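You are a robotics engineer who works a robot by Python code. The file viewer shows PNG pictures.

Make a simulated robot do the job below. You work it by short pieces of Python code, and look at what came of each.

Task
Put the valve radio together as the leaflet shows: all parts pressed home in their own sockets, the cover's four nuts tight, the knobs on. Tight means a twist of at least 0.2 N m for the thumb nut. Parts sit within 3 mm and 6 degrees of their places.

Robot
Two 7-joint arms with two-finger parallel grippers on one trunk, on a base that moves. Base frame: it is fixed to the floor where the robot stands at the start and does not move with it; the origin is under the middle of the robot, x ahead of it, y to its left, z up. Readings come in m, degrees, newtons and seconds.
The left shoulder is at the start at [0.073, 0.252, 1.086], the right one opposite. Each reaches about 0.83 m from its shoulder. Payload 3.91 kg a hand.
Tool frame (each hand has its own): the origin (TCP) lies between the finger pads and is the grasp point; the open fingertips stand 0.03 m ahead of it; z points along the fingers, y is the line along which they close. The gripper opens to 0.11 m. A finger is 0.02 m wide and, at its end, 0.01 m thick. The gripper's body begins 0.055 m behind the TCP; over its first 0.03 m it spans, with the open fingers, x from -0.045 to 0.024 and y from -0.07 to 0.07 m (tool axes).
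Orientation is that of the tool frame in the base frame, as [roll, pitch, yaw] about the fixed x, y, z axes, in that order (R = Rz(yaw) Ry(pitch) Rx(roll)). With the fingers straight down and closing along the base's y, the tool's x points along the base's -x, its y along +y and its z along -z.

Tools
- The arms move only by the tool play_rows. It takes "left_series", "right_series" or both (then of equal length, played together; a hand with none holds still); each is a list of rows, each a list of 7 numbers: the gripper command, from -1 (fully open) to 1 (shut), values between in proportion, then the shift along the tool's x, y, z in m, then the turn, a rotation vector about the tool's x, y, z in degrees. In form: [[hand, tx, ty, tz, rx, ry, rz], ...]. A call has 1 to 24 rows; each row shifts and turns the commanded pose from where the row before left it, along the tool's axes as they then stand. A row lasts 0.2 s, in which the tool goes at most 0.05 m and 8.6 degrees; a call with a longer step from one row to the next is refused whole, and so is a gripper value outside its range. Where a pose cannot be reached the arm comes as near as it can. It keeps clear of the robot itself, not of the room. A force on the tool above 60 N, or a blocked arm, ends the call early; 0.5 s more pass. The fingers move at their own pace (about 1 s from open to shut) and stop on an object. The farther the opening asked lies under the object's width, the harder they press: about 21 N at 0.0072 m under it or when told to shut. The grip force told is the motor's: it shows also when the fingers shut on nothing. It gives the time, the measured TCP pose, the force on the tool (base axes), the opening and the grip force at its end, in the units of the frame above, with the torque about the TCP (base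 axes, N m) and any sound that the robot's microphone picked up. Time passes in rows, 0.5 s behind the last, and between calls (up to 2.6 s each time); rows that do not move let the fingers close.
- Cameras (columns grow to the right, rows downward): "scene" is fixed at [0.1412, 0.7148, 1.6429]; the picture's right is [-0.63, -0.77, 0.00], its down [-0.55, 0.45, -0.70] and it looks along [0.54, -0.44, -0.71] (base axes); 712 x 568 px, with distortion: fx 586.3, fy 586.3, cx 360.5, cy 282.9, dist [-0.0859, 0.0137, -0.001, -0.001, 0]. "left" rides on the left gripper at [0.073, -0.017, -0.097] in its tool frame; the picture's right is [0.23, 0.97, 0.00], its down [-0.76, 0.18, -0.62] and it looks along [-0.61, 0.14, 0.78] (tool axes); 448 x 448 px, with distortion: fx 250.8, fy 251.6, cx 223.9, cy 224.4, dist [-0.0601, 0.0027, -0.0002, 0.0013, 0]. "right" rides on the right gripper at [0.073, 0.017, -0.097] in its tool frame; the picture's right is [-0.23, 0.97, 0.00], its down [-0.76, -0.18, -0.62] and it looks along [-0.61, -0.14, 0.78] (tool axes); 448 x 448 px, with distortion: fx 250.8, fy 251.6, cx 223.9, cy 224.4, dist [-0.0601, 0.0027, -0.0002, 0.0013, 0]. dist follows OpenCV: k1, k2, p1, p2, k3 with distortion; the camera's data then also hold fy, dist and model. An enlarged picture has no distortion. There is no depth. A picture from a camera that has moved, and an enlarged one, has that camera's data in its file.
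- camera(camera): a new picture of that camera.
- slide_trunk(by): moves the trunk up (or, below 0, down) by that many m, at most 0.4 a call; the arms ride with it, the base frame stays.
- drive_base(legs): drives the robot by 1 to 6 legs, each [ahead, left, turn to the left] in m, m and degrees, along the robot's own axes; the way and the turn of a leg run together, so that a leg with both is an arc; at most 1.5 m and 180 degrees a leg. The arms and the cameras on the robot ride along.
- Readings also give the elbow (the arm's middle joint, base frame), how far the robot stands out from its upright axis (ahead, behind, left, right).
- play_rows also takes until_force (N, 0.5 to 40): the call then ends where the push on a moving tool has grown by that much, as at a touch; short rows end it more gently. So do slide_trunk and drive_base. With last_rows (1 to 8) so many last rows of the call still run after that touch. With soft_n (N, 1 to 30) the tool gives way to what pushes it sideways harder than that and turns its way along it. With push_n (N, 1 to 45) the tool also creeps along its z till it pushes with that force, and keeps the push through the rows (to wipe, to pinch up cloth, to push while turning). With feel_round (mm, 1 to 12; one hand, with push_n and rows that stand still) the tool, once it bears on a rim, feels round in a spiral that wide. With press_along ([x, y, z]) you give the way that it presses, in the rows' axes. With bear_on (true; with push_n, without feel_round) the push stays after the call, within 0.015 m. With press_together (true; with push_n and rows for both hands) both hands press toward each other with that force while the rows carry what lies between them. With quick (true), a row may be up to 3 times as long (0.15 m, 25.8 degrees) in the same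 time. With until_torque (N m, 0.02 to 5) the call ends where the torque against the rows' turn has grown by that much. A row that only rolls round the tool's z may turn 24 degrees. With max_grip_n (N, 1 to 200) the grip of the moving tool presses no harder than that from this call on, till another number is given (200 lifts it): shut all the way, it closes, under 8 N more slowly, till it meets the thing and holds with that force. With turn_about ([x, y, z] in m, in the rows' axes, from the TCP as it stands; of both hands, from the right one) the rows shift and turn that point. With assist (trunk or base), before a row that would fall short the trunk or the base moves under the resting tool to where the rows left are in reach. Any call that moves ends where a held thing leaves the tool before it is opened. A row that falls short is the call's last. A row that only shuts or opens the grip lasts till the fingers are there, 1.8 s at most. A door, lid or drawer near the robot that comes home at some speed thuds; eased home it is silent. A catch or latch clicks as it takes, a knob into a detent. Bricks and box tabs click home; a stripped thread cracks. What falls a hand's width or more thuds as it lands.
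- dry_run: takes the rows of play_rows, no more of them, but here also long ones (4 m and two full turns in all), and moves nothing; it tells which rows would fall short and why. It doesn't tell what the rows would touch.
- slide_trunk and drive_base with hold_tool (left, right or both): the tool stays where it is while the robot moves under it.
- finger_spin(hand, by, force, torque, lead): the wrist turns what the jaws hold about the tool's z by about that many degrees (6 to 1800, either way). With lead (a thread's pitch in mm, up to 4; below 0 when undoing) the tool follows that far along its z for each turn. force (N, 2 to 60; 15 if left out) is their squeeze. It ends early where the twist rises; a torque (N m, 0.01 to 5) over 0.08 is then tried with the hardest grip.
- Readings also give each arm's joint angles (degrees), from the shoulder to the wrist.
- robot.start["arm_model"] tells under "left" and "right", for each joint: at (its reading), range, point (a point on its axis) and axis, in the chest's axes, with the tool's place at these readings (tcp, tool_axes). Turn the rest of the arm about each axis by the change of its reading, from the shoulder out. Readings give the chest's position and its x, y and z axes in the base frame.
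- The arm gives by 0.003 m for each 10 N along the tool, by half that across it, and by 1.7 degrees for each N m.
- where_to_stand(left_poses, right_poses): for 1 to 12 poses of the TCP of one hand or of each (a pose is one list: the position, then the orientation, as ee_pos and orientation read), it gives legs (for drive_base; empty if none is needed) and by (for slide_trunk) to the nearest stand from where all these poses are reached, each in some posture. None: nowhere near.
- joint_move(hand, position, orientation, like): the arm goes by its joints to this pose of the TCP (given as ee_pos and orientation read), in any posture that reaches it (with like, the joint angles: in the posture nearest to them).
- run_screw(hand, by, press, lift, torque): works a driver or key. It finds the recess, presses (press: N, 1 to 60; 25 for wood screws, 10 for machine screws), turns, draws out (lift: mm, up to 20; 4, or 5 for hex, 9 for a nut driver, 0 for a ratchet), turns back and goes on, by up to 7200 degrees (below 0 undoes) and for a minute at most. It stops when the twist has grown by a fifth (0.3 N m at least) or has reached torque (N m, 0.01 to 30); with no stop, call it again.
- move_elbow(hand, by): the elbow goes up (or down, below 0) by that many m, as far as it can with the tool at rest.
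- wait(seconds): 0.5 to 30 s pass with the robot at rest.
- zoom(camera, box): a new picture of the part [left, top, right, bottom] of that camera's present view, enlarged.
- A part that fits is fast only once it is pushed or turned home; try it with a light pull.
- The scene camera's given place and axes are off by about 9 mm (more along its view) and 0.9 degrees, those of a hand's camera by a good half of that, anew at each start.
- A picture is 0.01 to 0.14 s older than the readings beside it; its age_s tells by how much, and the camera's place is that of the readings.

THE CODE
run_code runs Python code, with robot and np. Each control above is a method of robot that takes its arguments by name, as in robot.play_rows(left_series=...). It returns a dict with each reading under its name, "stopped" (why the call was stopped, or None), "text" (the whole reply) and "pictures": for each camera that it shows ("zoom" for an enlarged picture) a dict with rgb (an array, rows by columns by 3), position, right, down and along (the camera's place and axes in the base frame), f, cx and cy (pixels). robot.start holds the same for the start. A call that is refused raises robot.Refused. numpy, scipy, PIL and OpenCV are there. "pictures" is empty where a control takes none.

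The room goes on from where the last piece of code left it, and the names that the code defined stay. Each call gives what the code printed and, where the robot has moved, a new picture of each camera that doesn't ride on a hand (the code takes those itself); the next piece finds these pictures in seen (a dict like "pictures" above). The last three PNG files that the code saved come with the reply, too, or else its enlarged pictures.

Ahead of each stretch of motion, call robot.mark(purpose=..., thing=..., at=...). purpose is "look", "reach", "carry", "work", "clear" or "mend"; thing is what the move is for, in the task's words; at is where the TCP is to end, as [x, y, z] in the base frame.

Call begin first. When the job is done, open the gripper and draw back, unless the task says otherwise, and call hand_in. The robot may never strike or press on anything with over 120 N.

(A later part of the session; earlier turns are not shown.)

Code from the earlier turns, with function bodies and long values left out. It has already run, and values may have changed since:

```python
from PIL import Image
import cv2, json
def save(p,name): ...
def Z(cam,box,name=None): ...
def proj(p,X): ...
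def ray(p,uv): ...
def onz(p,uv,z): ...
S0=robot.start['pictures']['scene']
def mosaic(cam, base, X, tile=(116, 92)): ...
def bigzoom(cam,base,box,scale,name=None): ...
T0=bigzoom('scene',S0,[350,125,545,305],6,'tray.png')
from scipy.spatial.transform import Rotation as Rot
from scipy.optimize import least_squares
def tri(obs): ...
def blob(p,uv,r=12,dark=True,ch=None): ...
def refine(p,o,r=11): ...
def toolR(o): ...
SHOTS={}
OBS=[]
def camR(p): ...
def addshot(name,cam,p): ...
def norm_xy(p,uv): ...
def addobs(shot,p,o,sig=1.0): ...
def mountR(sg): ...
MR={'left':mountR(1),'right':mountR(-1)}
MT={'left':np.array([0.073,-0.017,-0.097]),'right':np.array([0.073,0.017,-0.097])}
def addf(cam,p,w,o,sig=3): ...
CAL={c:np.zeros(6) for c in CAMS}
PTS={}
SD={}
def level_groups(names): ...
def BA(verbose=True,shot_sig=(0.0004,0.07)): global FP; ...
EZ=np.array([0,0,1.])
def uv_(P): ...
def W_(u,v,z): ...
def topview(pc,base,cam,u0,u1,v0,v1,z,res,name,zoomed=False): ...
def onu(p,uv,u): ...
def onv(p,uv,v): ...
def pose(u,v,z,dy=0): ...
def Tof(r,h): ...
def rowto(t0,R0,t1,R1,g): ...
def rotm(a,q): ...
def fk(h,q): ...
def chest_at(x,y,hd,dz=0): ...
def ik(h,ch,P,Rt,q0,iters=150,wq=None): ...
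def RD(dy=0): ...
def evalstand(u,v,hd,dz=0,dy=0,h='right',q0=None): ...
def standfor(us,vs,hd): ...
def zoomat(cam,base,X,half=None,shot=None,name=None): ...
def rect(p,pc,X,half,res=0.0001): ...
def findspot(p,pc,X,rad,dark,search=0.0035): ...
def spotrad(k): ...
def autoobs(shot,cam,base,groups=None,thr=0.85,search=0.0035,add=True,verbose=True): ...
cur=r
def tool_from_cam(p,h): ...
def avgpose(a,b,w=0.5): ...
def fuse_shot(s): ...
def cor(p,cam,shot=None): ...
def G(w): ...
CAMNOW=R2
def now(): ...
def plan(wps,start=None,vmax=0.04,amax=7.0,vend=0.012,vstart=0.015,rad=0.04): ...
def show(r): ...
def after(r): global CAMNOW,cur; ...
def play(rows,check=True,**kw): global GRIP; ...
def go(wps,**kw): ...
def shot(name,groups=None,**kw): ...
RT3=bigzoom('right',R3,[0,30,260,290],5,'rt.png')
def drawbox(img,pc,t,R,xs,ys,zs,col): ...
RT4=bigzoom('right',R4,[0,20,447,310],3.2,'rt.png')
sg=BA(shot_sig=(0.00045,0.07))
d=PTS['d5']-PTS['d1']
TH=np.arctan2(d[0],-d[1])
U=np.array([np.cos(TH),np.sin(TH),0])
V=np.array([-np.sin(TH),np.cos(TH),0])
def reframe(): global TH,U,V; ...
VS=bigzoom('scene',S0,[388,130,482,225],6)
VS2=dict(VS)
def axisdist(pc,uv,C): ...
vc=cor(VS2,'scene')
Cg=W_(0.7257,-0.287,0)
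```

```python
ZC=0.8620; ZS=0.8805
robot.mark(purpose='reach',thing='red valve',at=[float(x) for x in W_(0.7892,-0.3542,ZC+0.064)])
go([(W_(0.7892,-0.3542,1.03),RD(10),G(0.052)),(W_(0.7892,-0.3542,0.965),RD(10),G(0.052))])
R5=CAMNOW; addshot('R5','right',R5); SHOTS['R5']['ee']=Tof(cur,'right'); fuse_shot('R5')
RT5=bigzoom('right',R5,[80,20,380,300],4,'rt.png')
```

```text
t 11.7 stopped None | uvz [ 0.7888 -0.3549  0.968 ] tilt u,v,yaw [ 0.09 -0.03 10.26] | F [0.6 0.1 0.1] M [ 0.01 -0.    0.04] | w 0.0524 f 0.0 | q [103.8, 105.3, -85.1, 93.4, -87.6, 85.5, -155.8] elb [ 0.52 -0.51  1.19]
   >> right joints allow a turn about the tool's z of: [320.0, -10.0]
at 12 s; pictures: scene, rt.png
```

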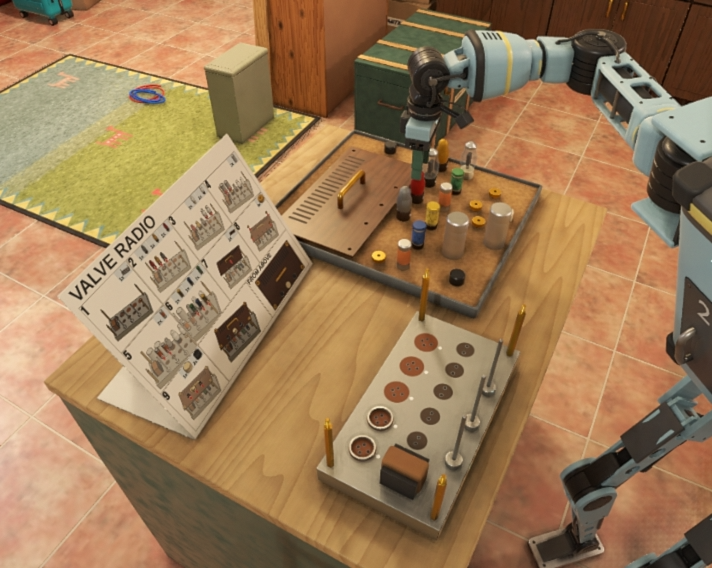

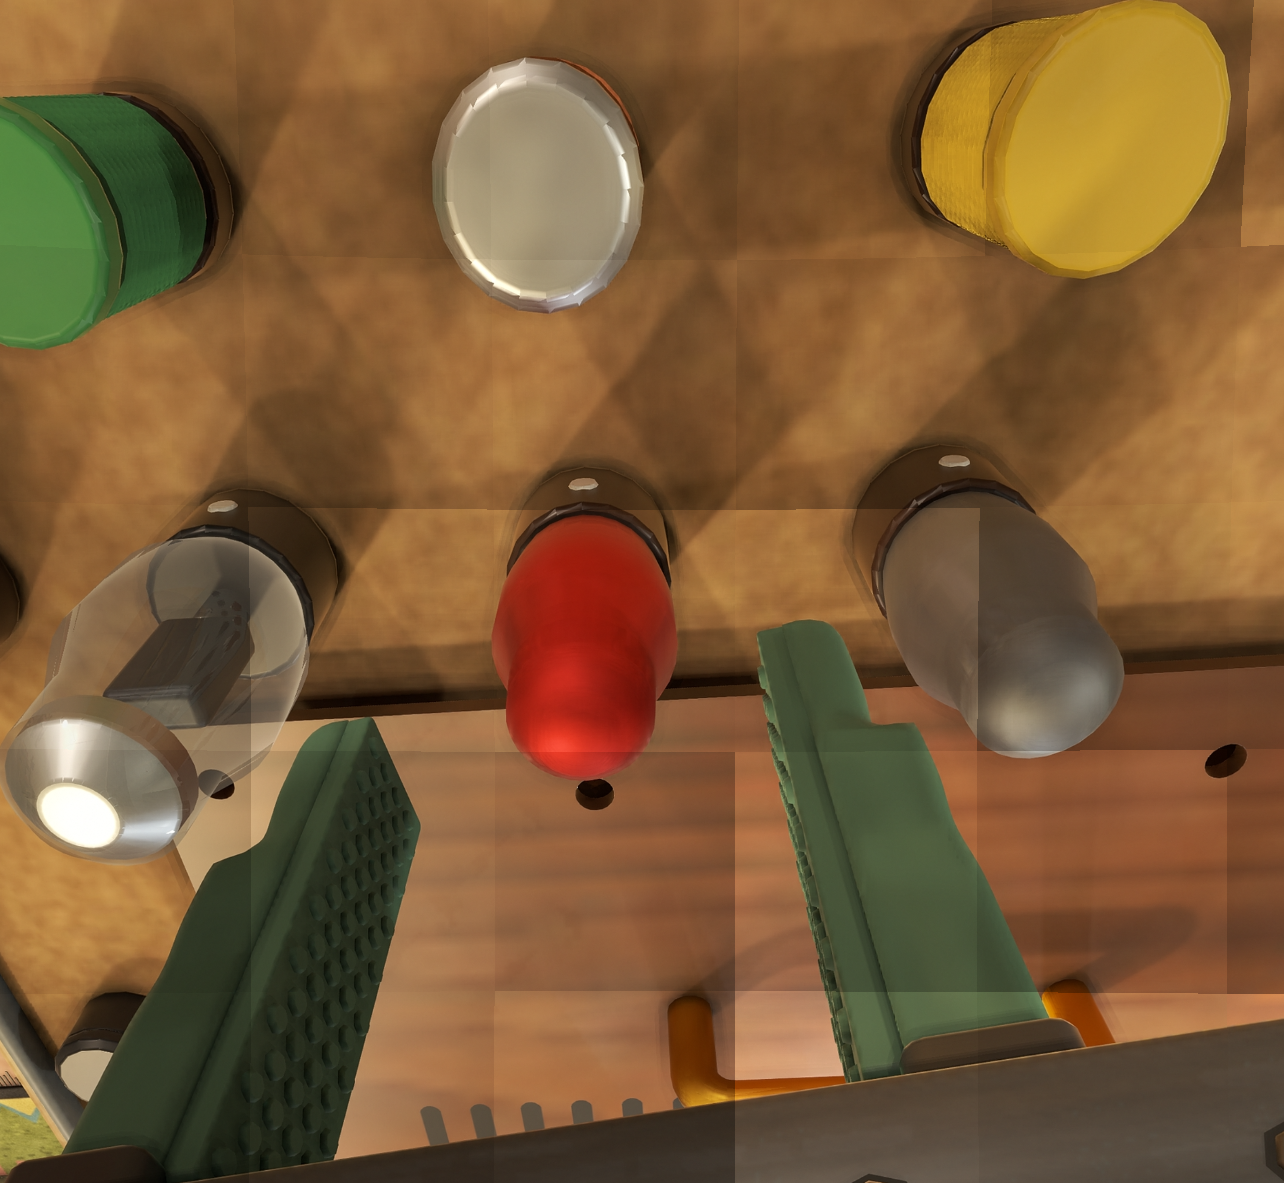

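```python
addobs('R5',RT5,{'Dgrey':(954.5,461),'Dred':(583,484),'Dgb':(222,506),'Hs3':(594.5,793.5),'Hs2':(1225.5,760.5),'Tgb':(78,814),'TcapB':(536,187)},1.5)
addf('right',RT5,0.0524,{(1,-1):(372,717),(-1,-1):(420,827),(1,1):(758,632)})
sg=BA(shot_sig=(0.00045,0.07)); reframe()
for k in ('Dred','Dgrey','Dgb','TcapB','Tgb','v1f','v1l','v1r','pBL'): print(k,uv_(PTS[k]))
def intool(p,h='right'):
    """picture with its camera given in the tool frame"""
    q=dict(p); c=CAL[h]; R=MR[h]@Rot.from_rotvec(c[3:]).as_matrix()
    q.update(position=MT[h]+MR[h]@c[:3],right=R[:,0],down=R[:,1],along=R[:,2]); return q
def onplane(p,uv,ax,val):
    r=ray(p,uv); t=(val-p['position'][ax])/r[:,ax]; return p['position']+r*t[:,None]
pt=intool(RT5)
print('finger profile (y-inner,z)',[(round((X[1]-0.0262)*1000,1),round(X[2]*1000,1)) for X in onplane(pt,[(758,632),(830,624),(850,660),(868,722),(918,724),(950,820),(1040,1015),(1078,1022)],0,0.0095)])
PROF={'valve':[(0,14.6),(1,15),(21,15),(22,14.2),(28,14.9),(43,15.6),(50,14.6),(56,12.6),(60,11.5),(68,11.2),(73,8.5),(76,4)],
 'glass':[(0,14.6),(1,15),(21,15),(22,14.4),(33,17.6),(50,18),(64,13.8),(80,12.8),(82,12.5),(88,5)],
 'cap':[(0,12.3),(1,12.5),(57,12.5),(58.5,11)],'coil':[(0,12.3),(1,12.6),(8,12.6),(46,12.6),(47,13.3),(52,13.3),(52.7,12.7)],
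 'can':[(0,19.5),(86,19.5),(88,17.5)]}
def rings(prof,C,ax=(0,0,1),n=90):
    ax=np.array(ax,float); ax/=np.linalg.norm(ax); e1=np.cross(ax,[0,1,0]); e1/=np.linalg.norm(e1); e2=np.cross(ax,e1); a=np.linspace(0,2*np.pi,n,endpoint=False)
    return [np.array(C)+ax*z/1000+r/1000*(np.cos(a)[:,None]*e1+np.sin(a)[:,None]*e2) for z,r in prof]
def outline(pc,prof,C,ax=(0,0,1)):
    m=np.zeros(pc['rgb'].shape[:2],np.uint8); rs=[proj(pc,x) for x in rings(prof,C,ax)]
    for a,b in zip(rs[:-1],rs[1:]): cv2.fillConvexPoly(m,cv2.convexHull((np.vstack([a,b])*16).astype(np.int32)),255,cv2.LINE_8,4)
    cs,_=cv2.findContours(m,cv2.RETR_EXTERNAL,cv2.CHAIN_APPROX_NONE); return max(cs,key=len)[:,0,:]
def overlay(pc,items,name,pts=()):
    img=pc['rgb'].copy()
    for it in items:
        for x,y in outline(pc,*it)[::3]: img[y,x]=(0,255,255)
    for X in pts:
        q=proj(pc,X)[0]; cv2.drawMarker(img,(int(round(q[0])),int(round(q[1]))),(0,255,0),cv2.MARKER_CROSS,9,1)
    Image.fromarray(img).save(name)
z=Z('right',[175,115,275,215]); zc=cor(z,'right','R5')
Cred=W_(uv_(PTS['Dred'])[0]+0.0154,uv_(PTS['Dred'])[1],ZC); print(uv_(Cred))
z['rgb']=z['rgb']; 
def up(p,k=2):
    q=dict(p); q.update(rgb=cv2.resize(p['rgb'],None,fx=k,fy=k,interpolation=cv2.INTER_CUBIC),f=p['f']*k,cx=(p['cx']+0.5)*k-0.5,cy=(p['cy']+0.5)*k-0.5); return q
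overlay(up(zc),[(PROF['valve'],Cred)],'o.png')
```

```text
scene [-1.8  1.  -7. ] [ 0.03 -0.61 -1.02] +- [1.6 1.5 1.6] [0.07 0.08 0.08]
left [ 5.8 -4.8 -0.7] [ 0.19  0.3  -0.32] +- [0.3 0.7 1.2] [0.1  0.08 0.08]
right [ 6.8 -0.8  4.2] [-0.04 -0.44  0.2 ] +- [0.2 0.7 1.2] [0.08 0.06 0.06]
fp [0.0096 0.0297 0.0009] rms 4.89 finger res [-0.1 -0.2 -0.1  0.6  0.3 -0.2  0.2 -0.7  0.  -0.4  0.1  0.2  0.   0.2 -0.3  0.  -0.1  0.2  0.1 -0.3 -0.2  0.4]
worst [('S0', 'Hs2', np.float64(64.3)), ('L1', 'Hs2', np.float64(50.0)), ('R5', 'Hs2', np.float64(2.7)), ('S0', 'Hs3', np.float64(2.4)), ('L0', 'bFR', np.float64(2.3)), ('R5', 'Hs3', np.float64(2.1))]
shots {'L0': [0.16, -0.2, 0.33, -0.04, -0.12, 0.04], 'R0': [0.12, 0.03, 0.17, 0.03, -0.04, -0.03], 'L1': [0.06, 0.18, -0.31, 0.04, 0.1, -0.05], 'R1': [-0.19, 0.09, -0.28, -0.03, 0.1, 0.06], 'R2': [-0.15, -0.22, -0.33, -0.0, 0.01, 0.0], 'R3': [-0.15, 0.25, 0.37, 0.09, 0.0, -0.05], 'R4': [0.22, -0.21, 0.38, -0.01, -0.03, 0.01], 'R5': [-0.06, 0.06, -0.32, -0.05, 0.01, -0.0]}
TH 23.31639852496162 [23.3205 23.316  23.3127]
Dred [ 0.774  -0.3547  0.8732]
Dgrey [ 0.7741 -0.2873  0.8723]
Dgb [ 0.7741 -0.4218  0.8733]
TcapB [ 0.7256 -0.3548  0.9216]
Tgb [ 0.7889 -0.421   0.9516]
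v1f [0.5948 0.2376 0.8812]
v1l [0.6051 0.2446 0.8813]
v1r [0.6051 0.2307 0.8813]
pBL [0.632  0.2804 1.0009]
finger profile (y-inner,z) [(np.float64(1.0), np.float64(30.3)), (np.float64(10.1), np.float64(28.1)), (np.float64(10.8), np.float64(17.6)), (np.float64(10.2), np.float64(3.0)), (np.float64(15.1), np.float64(0.6)), (np.float64(14.1), np.float64(-16.7)), (np.float64(14.4), np.float64(-41.6)), (np.float64(16.6), np.float64(-42.8))]
[ 0.7894 -0.3547  0.862 ]
at 12 s; pictures: o.png
```

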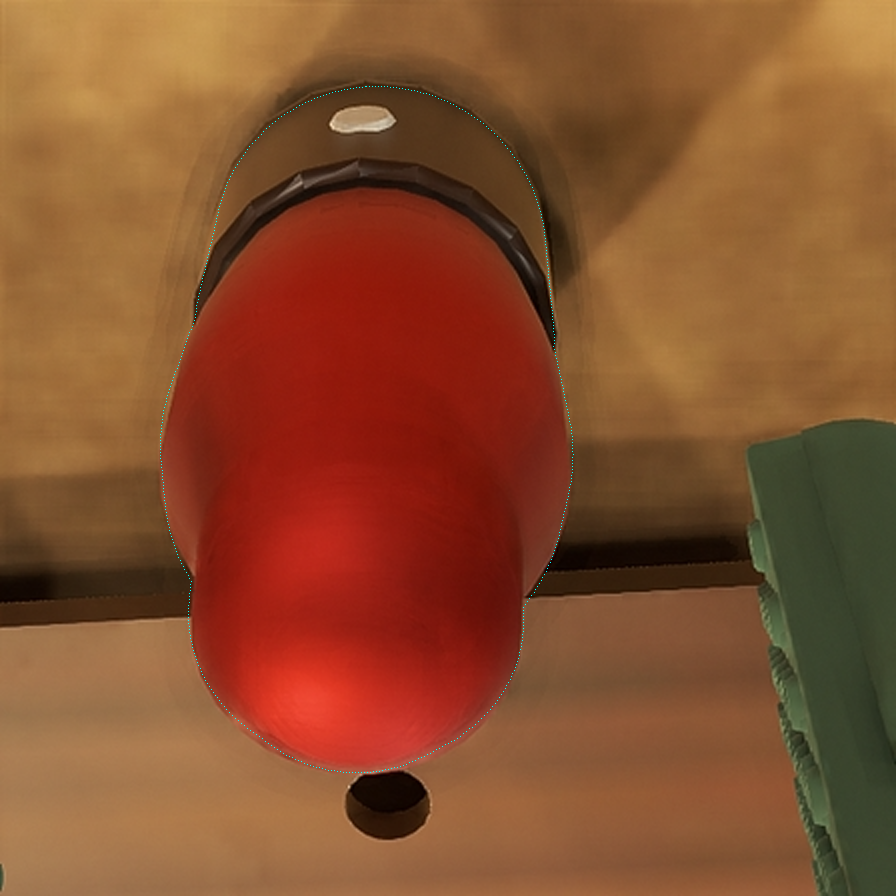

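```python
OBS[:]=[(o[0],'Hs1',o[2],o[3]) if (o[0]=='R5' and o[1]=='Hs2') else o for o in OBS]
PTS.pop('Hs2')
sg=BA(shot_sig=(0.00045,0.07)); reframe()
for k in ('Dred','Dgrey','Dgb','TcapB','Tgb','v1f','v1l','v1r','pBL'): print(k,uv_(PTS[k]))
def toolpose(shotname):
    sh=SHOTS[shotname]; R=Rot.from_rotvec(SD[shotname][3:]).as_matrix()@sh['R']; t=sh['pos']+SD[shotname][:3]
    Rt=R@MR['right'].T; return t-Rt@MT['right'],Rt
ZS=float(PTS['v3f'][2]); ZC=ZS-0.0186
Cred=W_(uv_(PTS['Dred'])[0]+0.0153,uv_(PTS['Dred'])[1],ZC); print(uv_(Cred),uv_(toolpose('R5')[0]))
rows=plan([(Cred+EZ*0.064,RD(10),G(0.046))],start=toolpose('R5'),vmax=0.02)
play(rows)
z=up(Z('right',[165,125,285,245])); pt=intool(z); t,R=now()
print('in tool',R.T@(Cred-t))
overlay(pt,[(PROF['valve'],R.T@(Cred-t),R.T@EZ)],'o.png')
```

```text
scene [-2.6  0.4 -8.2] [-0.05 -0.61 -1.06] +- [1.6 1.5 1.6] [0.07 0.08 0.08]
left [ 5.7 -4.7 -0.3] [ 0.24  0.35 -0.31] +- [0.3 0.7 1.2] [0.1  0.08 0.08]
right [ 6.6 -0.8  4.7] [-0.01 -0.38  0.22] +- [0.2 0.7 1.2] [0.08 0.06 0.06]
fp [0.0096 0.0297 0.0008] rms 0.5 finger res [-0.1 -0.2 -0.1  0.6  0.2 -0.2  0.1 -0.7 -0.  -0.4  0.   0.2  0.2  0.1 -0.1 -0.1  0.1  0.1  0.2 -0.3 -0.3  0.4]
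worst [('L0', 'bFR', np.float64(2.3)), ('R4', 'TcapA', np.float64(2.0)), ('R0', 'bFR', np.float64(1.8)), ('S0', 'HFL', np.float64(1.5)), ('L1', 'pFR', np.float64(1.5)), ('R4', 'TcapB', np.float64(1.5))]
shots {'L0': [0.17, -0.12, 0.29, -0.03, -0.11, 0.05], 'R0': [0.03, -0.07, 0.02, -0.0, -0.01, -0.03], 'L1': [-0.01, 0.24, -0.26, 0.05, 0.1, -0.05], 'R1': [-0.22, 0.01, -0.38, -0.07, 0.12, 0.06], 'R2': [-0.18, -0.25, -0.22, 0.01, 0.01, 0.01], 'R3': [0.0, 0.3, 0.12, 0.1, 0.01, -0.04], 'R4': [0.38, -0.21, 0.18, -0.02, -0.04, -0.0], 'R5': [-0.15, 0.08, 0.23, 0.01, 0.01, -0.01]}
TH 23.322761959470952 [23.3264 23.3226 23.3193]
Dred [ 0.7746 -0.3547  0.8717]
Dgrey [ 0.7746 -0.2868  0.8713]
Dgb [ 0.7749 -0.4225  0.8715]
TcapB [ 0.7259 -0.3549  0.9205]
Tgb [ 0.7904 -0.4224  0.9496]
v1f [0.5952 0.2383 0.8801]
v1l [0.6054 0.2453 0.8801]
v1r [0.6055 0.2313 0.8801]
pBL [0.6325 0.2811 1.    ]
[ 0.7899 -0.3547  0.8616] [ 0.7887 -0.3548  0.9682]
t 12.6 stopped None | uvz [ 0.7894 -0.3543  0.9258] tilt u,v,yaw [-0.43 -0.11  9.81] | F [-0.7  0.5  0.1] M [-0.03  0.01 -0.02] | w 0.0462 f 0.0 | q [104.4, 103.9, -93.0, 92.6, -88.7, 78.4, -154.9] elb [ 0.52 -0.5   1.18]
   >> right joints allow a turn about the tool's z of: [320.0, -10.0]
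in tool [-0.0004  0.      0.0642]
at 13 s; pictures: scene, o.png
```

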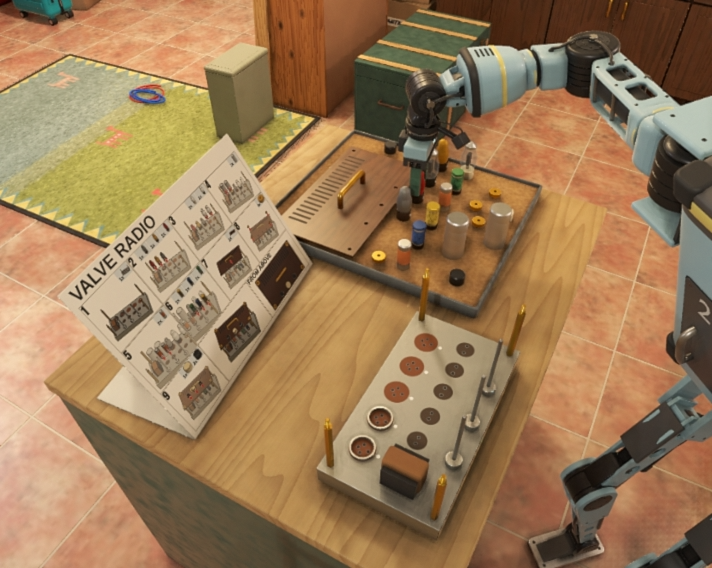

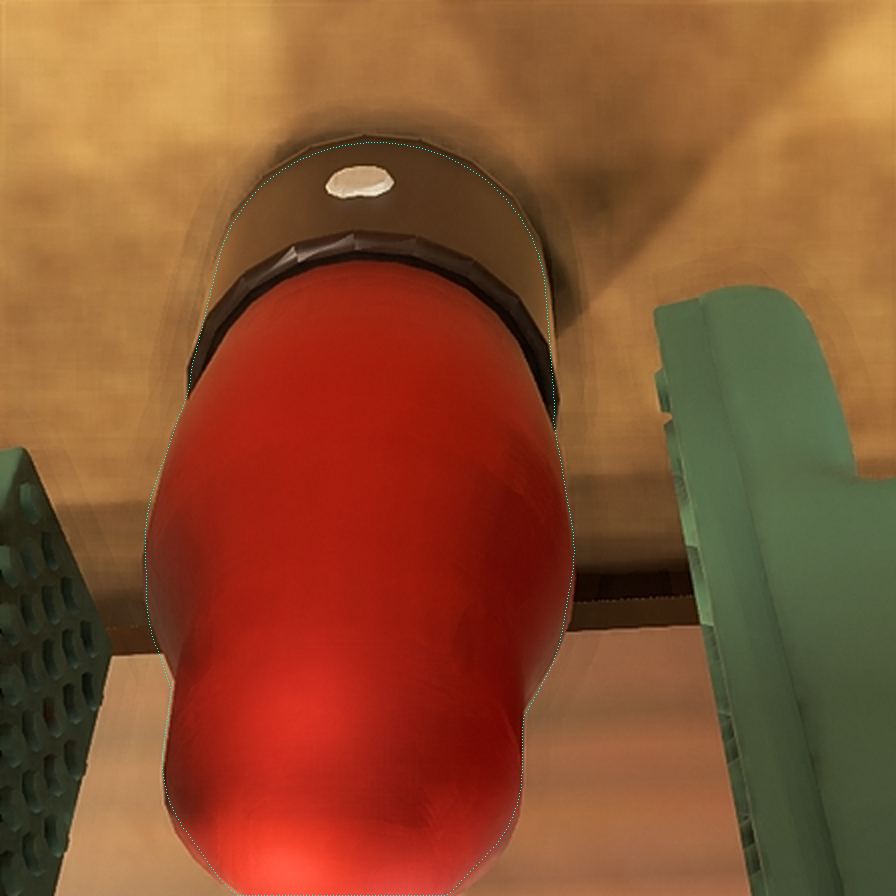

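```python
PRE=(t.copy(),R.copy(),z)
def grip(g,n=1,**kw): return play([[g,0,0,0,0,0,0]]*n,check=False,**kw)
grip(1.0)
z1=up(Z('right',[165,125,285,245]))
robot.mark(purpose='carry',thing='red valve',at=[float(x) for x in W_(0.605,0.238,ZS+0.064)])
t,R=now()
go([(t+EZ*0.02,R,1.0)],vmax=0.008,vstart=0.005,vend=0.008,start=(t,R))
z2=up(Z('right',[165,125,285,245]))
HELD=dict(C=PRE[1].T@(Cred-PRE[0]),ax=PRE[1].T@EZ,prof=PROF['valve'])
overlay(intool(z2),[(HELD['prof'],HELD['C'],HELD['ax'])],'o.png')
for zz in (z,z1,z2): print(blob(zz,(360,181),50,False))
zs=Z('scene',[390,150,450,220],'zs.png')
```

```text
t 13.4 stopped None | uvz [ 0.7886 -0.3541  0.9253] tilt u,v,yaw [-0.44 -0.08  9.86] | F [ 0.6  0.1 -0.1] M [-0.01 -0.03  0.  ] | w 0.0291 f 20.6 | q [104.3, 104.0, -92.9, 92.7, -88.7, 78.4, -154.9] elb [ 0.53 -0.5   1.18]
   >> right joints allow a turn about the tool's z of: [320.0, -10.0]
t 14.4 stopped None | uvz [ 0.7892 -0.3548  0.9448] tilt u,v,yaw [-0.4  -0.11  9.82] | F [ 0.3 -0.   0.5] M [-0.01  0.01 -0.01] | w 0.0291 f 20.6 | q [104.6, 104.5, -89.9, 93.1, -88.6, 81.8, -155.0] elb [ 0.52 -0.5   1.18]
   >> right joints allow a turn about the tool's z of: [320.0, -10.0]
[359.2118 181.8473]
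[362.64   188.7789]
[362.7415 188.6196]
at 14 s; pictures: scene, o.png, zs.png
```

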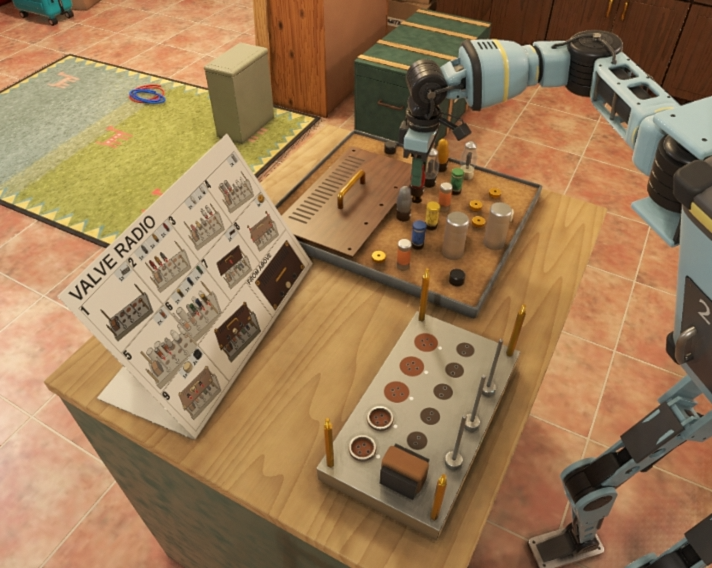

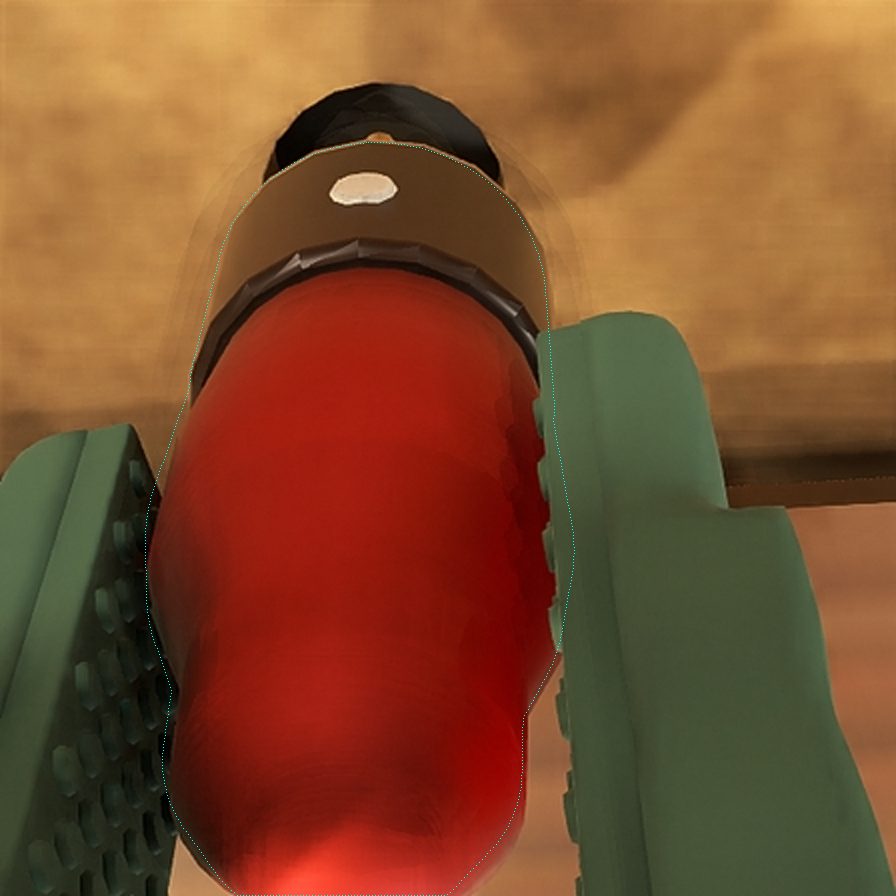

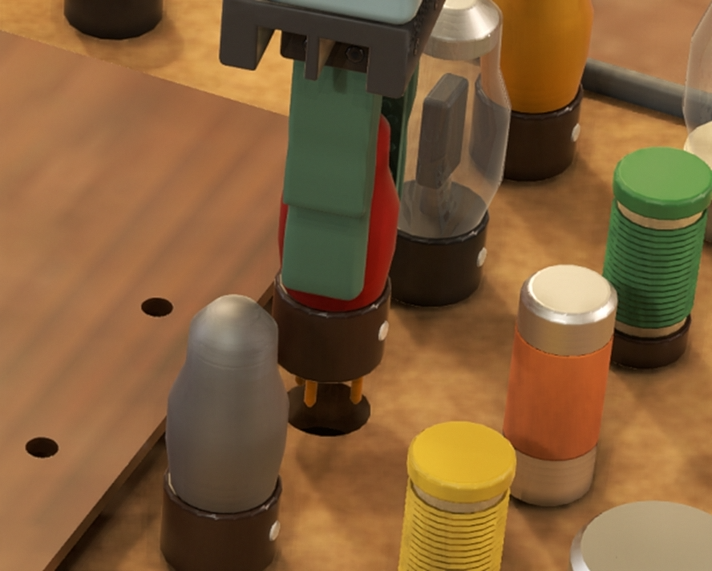

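```python
def sock(i): 
    P=(PTS['v%dl'%i]+PTS['v%dr'%i])/2; return P
def csock(i): return (PTS['c%dl'%i]+PTS['c%dr'%i])/2
def locate(name,sig=(0.0006,0.1)):
    sh=SHOTS[name]; O=[o for o in OBS if o[0]==name and o[1] in PTS]; c=CAL['right']
    P=np.array([PTS[o[1]] for o in O]); xy=np.array([o[2] for o in O]); sg=np.array([o[3] for o in O])
    R0=sh['R']@Rot.from_rotvec(c[3:]).as_matrix(); t0=sh['pos']+sh['R']@c[:3]
    def res(x):
        v=(P-t0-x[:3])@(Rot.from_rotvec(x[3:]).as_matrix()@R0)
        return np.r_[((v[:,:2]/v[:,2:]-xy)/sg[:,None]).ravel(),x/np.r_[[sig[0]]*3,[np.radians(sig[1])]*3]]
    r=least_squares(res,np.zeros(6),x_scale=0.001,loss='soft_l1',f_scale=2.0); SD[name]=r.x
    print('locate',name,len(O),'delta',uv_(r.x[:3]*1000).round(2),np.degrees(r.x[3:]).round(2),'rms',np.sqrt((res(r.x)[:-6]**2).mean()).round(2))
    return toolpose(name)
def target_for(Cw,dy):
    """tool pose that puts the held part's base centre at Cw, upright"""
    R=RD(dy); a=R@HELD['ax']; v=np.cross(a,EZ); R=Rot.from_rotvec(v).as_matrix()@R
    return Cw-R@HELD['C'],R
print(uv_(sock(1)),HELD)
tp,Rp=target_for(sock(1)+EZ*0.032,10)
t,R=now()
go([(np.r_[t[:2],1.06],RD(10),1.0,0.04),(np.r_[tp[:2],1.06],Rp,1.0,0.05),(tp,Rp,1.0)])
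shot('R6'); tq=locate('R6'); print(uv_(tq[0]),'base at',uv_(tq[0]+tq[1]@HELD['C']))
save(CAMNOW,'r.png')
z=up(Z('right',[165,90,285,210])); 
overlay(cor(z,'right','R6'),[(HELD['prof'],tq[0]+tq[1]@HELD['C'],tq[1]@HELD['ax'])],'o.png',[PTS[k] for k in ('v1f','v1l','v1r','d1')])
zs=zoomat('scene',S0,sock(1)+EZ*0.02,45,name='zs.png')
```

```text
[0.6054 0.2383 0.8801] {'C': array([-0.0004,  0.    ,  0.0642]), 'ax': array([-0.0012, -0.0076, -1.    ]), 'prof': [(0, 14.6), (1, 15), (21, 15), (22, 14.2), (28, 14.9), (43, 15.6), (50, 14.6), (56, 12.6), (60, 11.5), (68, 11.2), (73, 8.5), (76, 4)]}
t 19.1 stopped None | uvz [0.6069 0.24   0.9787] tilt u,v,yaw [-0.19  0.11  9.87] | F [ 0.5 -0.2 -0.1] M [-0.    0.04 -0.01] | w 0.0291 f 21.4 | q [108.9, 21.1, -83.3, 71.0, -95.2, 93.9, -94.1] elb [ 0.61 -0.07  1.15]
   >> right joints allow a turn about the tool's z of: [270.0, -70.0]
R6 10 offset mm [-0.22  1.89] spread [0.21 0.78]
locate R6 10 delta [-0.39 -0.15  0.48] [-0.13 -0.14 -0.05] rms 0.56
[0.6066 0.2395 0.9793] base at [0.607  0.2392 0.9151]
at 19 s; pictures: scene, r.png, o.png, zs.png
```

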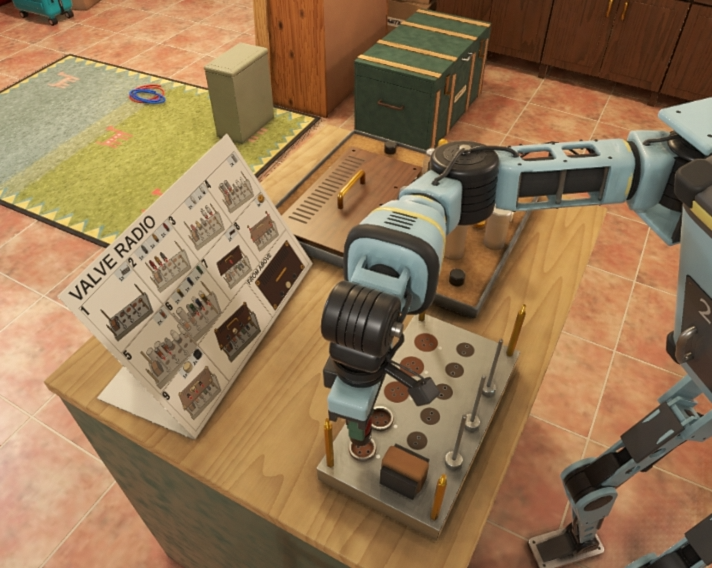

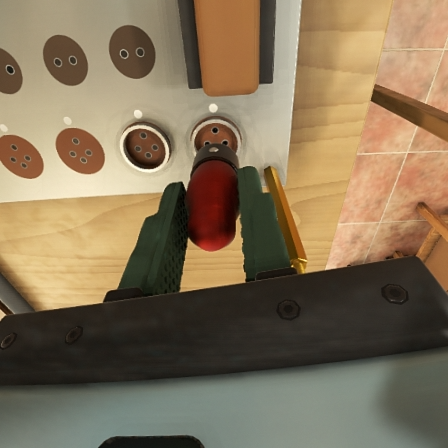

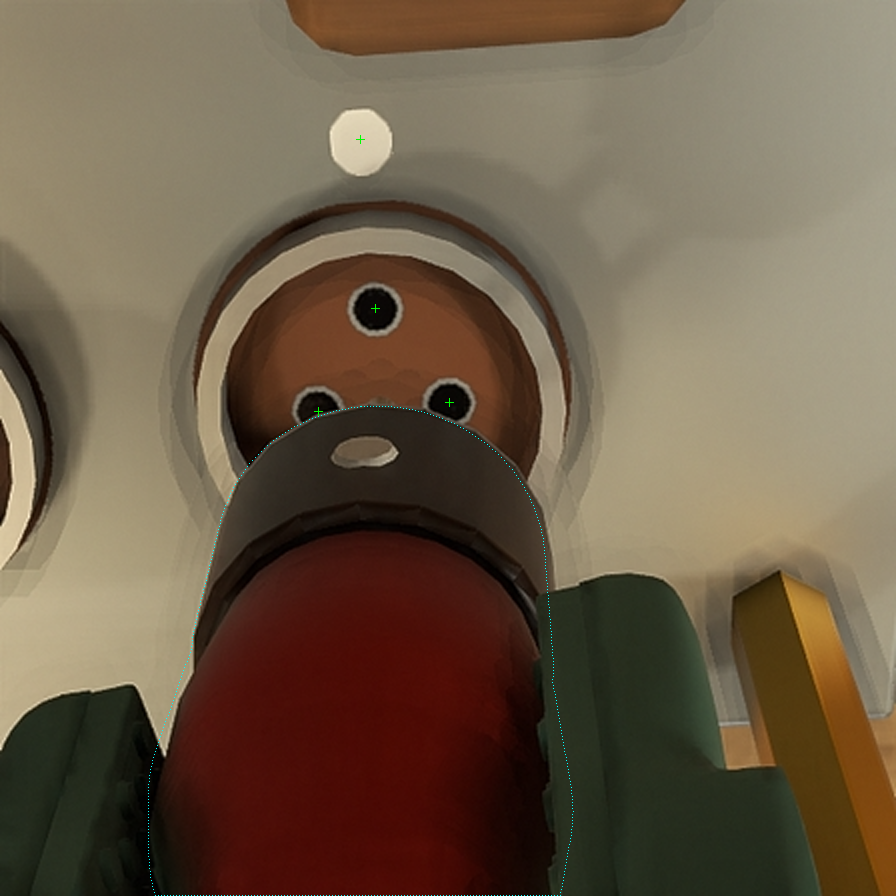

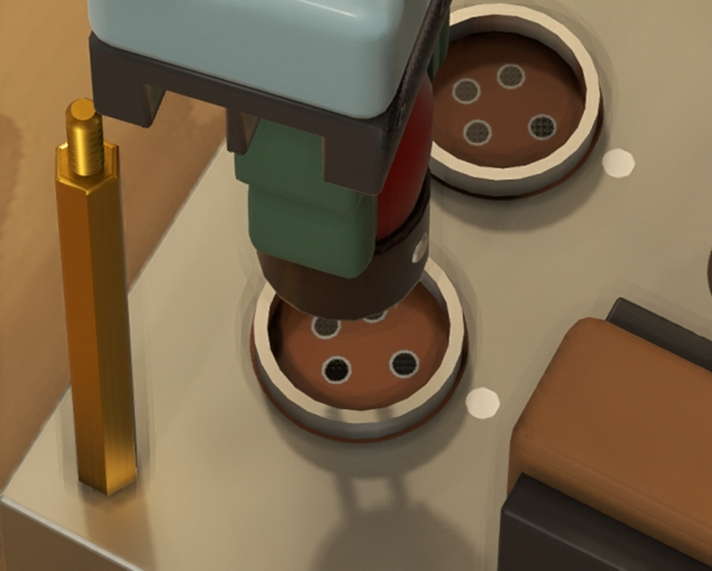

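```python
def fitcircle(p,pc,X,r0,dr=0.002,sign=0,ch=None,angs=None,fixr=False):
    """fit a level circle near X: radial edge search"""
    g=p['rgb'].astype(np.float32); g=cv2.GaussianBlur(g,(0,0),0.8)
    a=np.radians(np.arange(0,360,4) if angs is None else angs); rs=r0+np.arange(-dr,dr,0.00005); X=np.array(X,float)
    for it in range(2):
        D=np.cos(a)[:,None]*U+np.sin(a)[:,None]*V
        q=proj(pc,(X+rs[None,:,None]*D[:,None,:]).reshape(-1,3)).reshape(len(a),len(rs),2).astype(np.float32)
        s=cv2.remap(g,q[...,0],q[...,1],cv2.INTER_LINEAR,borderMode=cv2.BORDER_REPLICATE)
        d=s[:,4:]-s[:,:-4]; e=np.linalg.norm(d,axis=2) if sign==0 else sign*d.mean(2)
        ok=(q[...,0].min(1)>1)&(q[...,1].min(1)>1)&(q[...,0].max(1)<g.shape[1]-2)&(q[...,1].max(1)<g.shape[0]-2)
        rr=rs[2:-2][e.argmax(1)]
        f=lambda x:(rr-(r0 if fixr else x[2])-x[0]*np.cos(a)-x[1]*np.sin(a))[ok]/0.00012
        r=least_squares(f,[0,0,np.median(rr)],loss='cauchy',x_scale=0.001)
        X=X+r.x[0]*U+r.x[1]*V
        if not fixr: rs=r.x[2]+np.arange(-dr/2,dr/2,0.00005)
    return X,r.x[2],(np.abs(r.fun)<2).mean()
for i in (3,4):
    p=zoomat('right',CAMNOW,sock(i),45,'R6'); X,r_,q=fitcircle(p,cor(p,'right','R6'),sock(i)-0.001*U,0.0185,0.003); print(i,uv_(X-sock(i))*1000,r_,q)
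X,r_,q=fitcircle(RT3,cor(RT3,'right','R3'),sock(5)-0.001*U,0.0185,0.003); print(5,uv_(X-sock(5))*1000,r_,q)
X,r_,q=fitcircle(RT3,cor(RT3,'right','R3'),csock(5),0.015,0.003); print('c5',uv_(X-csock(5))*1000,r_,q)
def fitheld(p,prof,C,ax,zr=(0,21),dr=12,free_tilt=False,excl=None,name=None,pcam=None):
    """shift the outline (tool x,y) to the picture's edges; uses the rings within zr"""
    pt=pcam or intool(p); g=cv2.GaussianBlur(p['rgb'].astype(np.float32),(0,0),1.0); C=np.array(C,float); ax=np.array(ax,float)
    zs=np.arange(zr[0],zr[1]+0.1,1.0); pr=np.array(prof,float)
    for it in range(3):
        full=outline(pt,prof,C,ax).astype(float)
        rs=np.vstack(rings([(zz,np.interp(zz,pr[:,0],pr[:,1])) for zz in zs],C,ax,180)); q=proj(pt,rs)
        from scipy.spatial import cKDTree
        dd,ii=cKDTree(q).query(full); 
        tg=np.roll(full,-5,0)-np.roll(full,5,0); tg/=np.linalg.norm(tg,axis=1,keepdims=True)+1e-9; nn=np.c_[tg[:,1],-tg[:,0]]
        m=(dd<4)&(full.min(1)>dr+2)&(full[:,0]<g.shape[1]-dr-2)&(full[:,1]<g.shape[0]-dr-2)
        m&=(np.arange(len(m))%3==0)
        P,N,X=full[m],nn[m],rs[ii[m]]; s=np.arange(-dr,dr+0.1,0.5)
        Q=(P[:,None,:]+s[None,:,None]*N[:,None,:]).astype(np.float32)
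        S=cv2.remap(g,Q[...,0],Q[...,1],cv2.INTER_LINEAR); S=np.sqrt(S+8); e=np.linalg.norm(S[:,4:]-S[:,:-4],axis=2); off=s[2:-2][e.argmax(1)]; wt=np.minimum(e.max(1)/0.8,1)
        q0=proj(pt,X); J=np.stack([((proj(pt,X+d)-q0)*N).sum(1) for d in (np.array([0.001,0,0]),np.array([0,0.001,0]))],1)
        r=least_squares(lambda x:wt*(J@x-off)/1.0,[0,0],loss='cauchy'); C[:2]+=r.x*0.001; dr=max(5,dr*0.6)
    if name:
        img=p['rgb'].copy()
        for x,y in outline(pt,prof,C,ax)[::3]: img[y,x]=(0,255,255)
        for x,y in (P+off[:,None]*N).round().astype(int): img[y,x]=(255,0,255)
        Image.fromarray(img).save(name)
    return C,(np.abs(r.fun)<1.5).mean()
def dotyaw(p,uv,C,ax,r=0.0154,pcam=None):
    pt=pcam or intool(p); d=ray(pt,uv)[0]; o=pt['position']-C
    dp=d-ax*(d@ax); op=o-ax*(o@ax); a,b,c=dp@dp,2*dp@op,op@op-r*r; t=(-b-np.sqrt(b*b-4*a*c))/(2*a); X=o+t*d
    return X-ax*(X@ax),X@ax
Cf,q=fitheld(z,HELD['prof'],HELD['C'],HELD['ax'],name='o.png'); print(Cf,q)
uvd=blob(z,(364,452),50,False); print(uvd)
dv,hh=dotyaw(z,(364.5,452),Cf,HELD['ax']); print(dv,hh,'yaw in world',np.degrees(np.arctan2(-(tq[1]@dv)@V,-(tq[1]@dv)@U)))
Xp=onplane(intool(z2),[(378,140)],2,0.0642+0.0115)[0]; print('pin',Xp-Cf,np.degrees(np.arctan2(*(Xp-Cf+0.0115*HELD['ax'])[[1,0]])))
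```

```text
3 [-0.9612  0.1239  0.    ] 0.019997738747130362 1.0
4 [-0.9494  0.1967  0.    ] 0.019996286174658037 1.0
5 [-0.9043 -0.0702  0.    ] 0.020018351605412064 0.9888888888888889
c5 [0.0231 0.0167 0.    ] 0.015272725206418071 1.0
[-0.0002  0.0004  0.0642] 0.5956521739130435
[364.3569 452.1494]
[ 0.0151  0.0028 -0.    ] 0.01281338681966812 yaw in world -0.5281722704648704
pin [0.0102 0.0018 0.0115] 9.676999516415584
at 19 s; pictures: o.png
```

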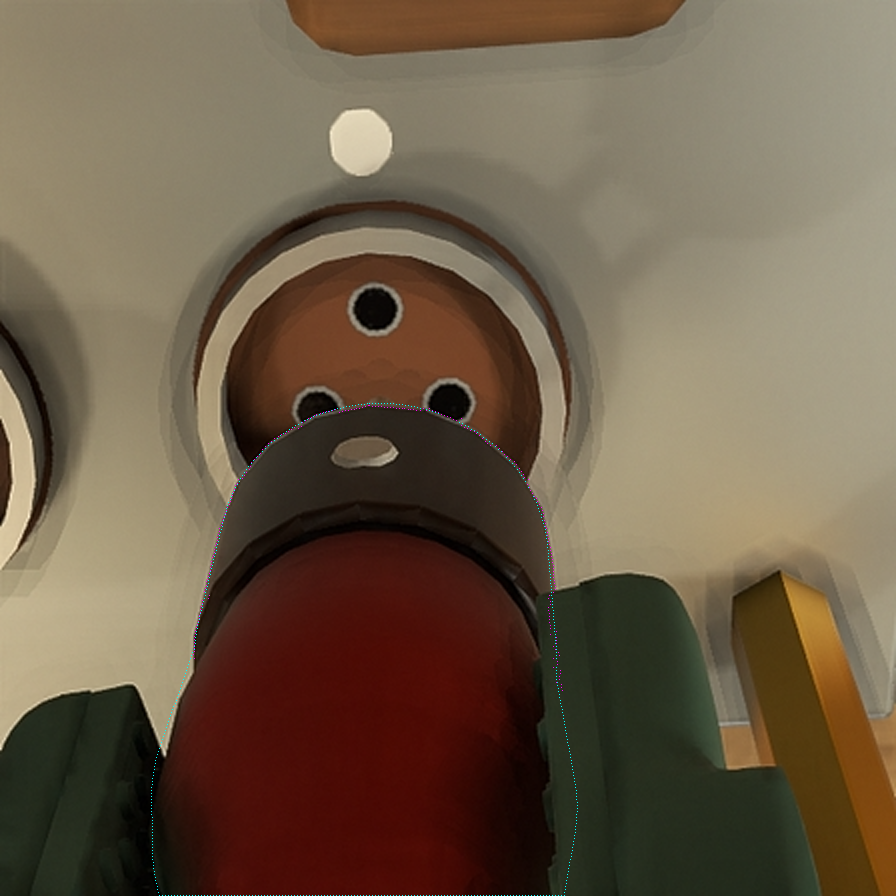

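```python
def sock(i): return (PTS['v%dl'%i]+PTS['v%dr'%i])/2-0.00095*U
HELD['C']=Cf+np.array([-0.0002,0,0.0005])
a=target_for(sock(1)+EZ*0.022,10.4); b=target_for(sock(1)-EZ*0.001,10.4)
robot.mark(purpose='work',thing='red valve',at=[float(x) for x in b[0]])
go([(a[0],a[1],1.0,0.003),(b[0],b[1],1.0)],start=tq,vmax=0.005,vstart=0.005,vend=0.003,until_force=8)
shot('R7'); tq=locate('R7'); print('base rel socket',uv_(tq[0]+tq[1]@HELD['C']-sock(1))*1000)
z=up(Z('right',[165,90,285,210])); 
overlay(cor(z,'right','R7'),[(HELD['prof'],tq[0]+tq[1]@HELD['C'],tq[1]@HELD['ax'])],'o.png',[PTS[k] for k in ('v1f','v1l','v1r','d1')])
zs=zoomat('scene',S0,sock(1)+EZ*0.02,45,name='zs.png')
```

```text
t 21.4 stopped stopped in row 8 (right hand): the force on the tool changed by as much as was asked; the commanded pose now lies on the row's line, as far along as the tool got | uvz [0.6039 0.2377 0.9506] tilt u,v,yaw [-0.02 -0.19 10.33] | F [-0.3  0.3 -1.2] M [ 0.01  0.02 -0.01] | w 0.0291 f 20.9 | q [106.4, 21.5, -84.3, 72.1, -97.0, 91.1, -93.8] elb [ 0.61 -0.07  1.14]
   >> right joints allow a turn about the tool's z of: [270.0, -70.0] / stopped in row 8 (right hand): the force on the tool changed by as much as was asked; the commanded pose now lies on the row's line, as far along as the tool got
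R7 3 offset mm [ 0.74 -1.19] spread [0.07 0.01]
locate R7 3 delta [-0.69  0.34  0.09] [-0.02  0.03  0.01] rms 0.13
base rel socket [-0.8315  0.1031  5.7497]
at 21 s; pictures: scene, o.png, zs.png
```

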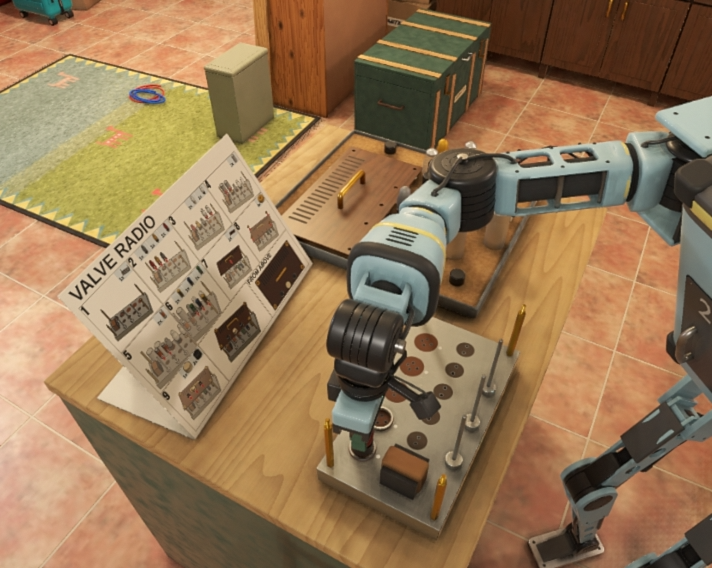

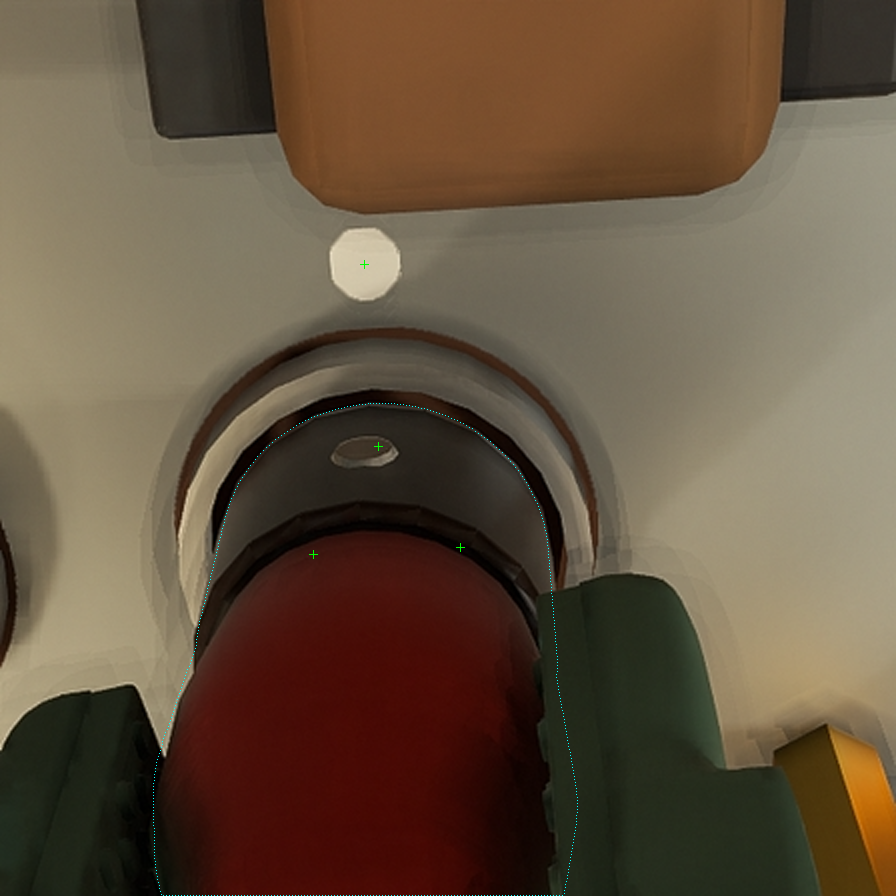

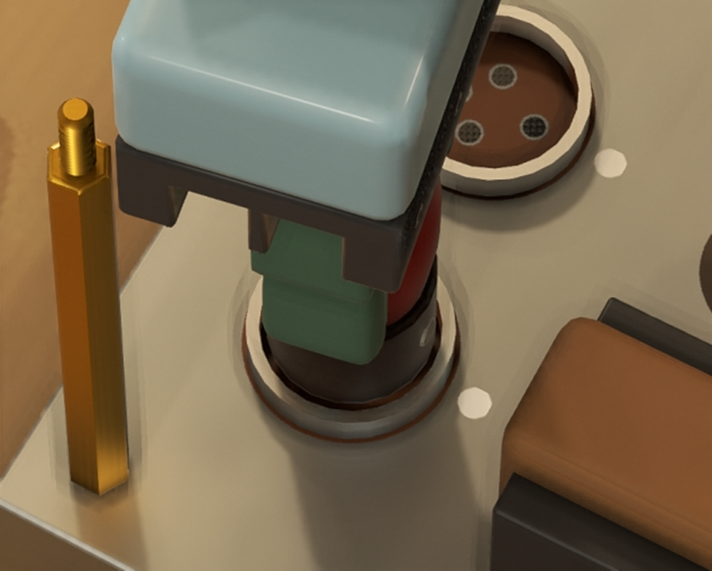

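```python
play([[1,0,0,0,0,0,0]]*6,check=False,push_n=22)
shot('R8'); tq=locate('R8'); print('base rel socket',uv_(tq[0]+tq[1]@HELD['C']-sock(1))*1000)
z=up(Z('right',[165,90,285,210])); print(blob(z,(364,452),50,False))
overlay(cor(z,'right','R8'),[(HELD['prof'],tq[0]+tq[1]@HELD['C'],tq[1]@HELD['ax'])],'o.png',[PTS[k] for k in ('v1f','v1l','v1r','d1')])
zs=zoomat('scene',S0,sock(1)+EZ*0.02,45,name='zs.png')
```

```text
t 22.8 stopped None | uvz [0.6036 0.2383 0.945 ] tilt u,v,yaw [ 0.21 -0.58 10.23] | F [ 2.7 -0.9 22.1] M [-0.12 -0.05  0.  ] | w 0.0291 f 21.5 | q [105.9, 21.4, -84.5, 72.0, -97.7, 90.4, -93.7] elb [ 0.61 -0.07  1.14]
   >> right joints allow a turn about the tool's z of: [270.0, -70.0] / heard: snap
Traceback (most recent call last):
  File "code33", line 3, in <module>
    shot('R8'); tq=locate('R8'); print('base rel socket',uv_(tq[0]+tq[1]@HELD['C']-sock(1))*1000)
                   ~~~~~~^^^^^^
  File "code30", line 12, in locate
    r=least_squares(res,np.zeros(6),x_scale=0.001,loss='soft_l1',f_scale=2.0); SD[name]=r.x
  File "code30", line 10, in res
    v=(P-t0-x[:3])@(Rot.from_rotvec(x[3:]).as_matrix()@R0)
       ~^~~
ValueError: operands could not be broadcast together with shapes (0,) (3,)
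at 23 s; pictures: scene, 505_zoom.png, 506_zoom.png, 507_zoom.png
```

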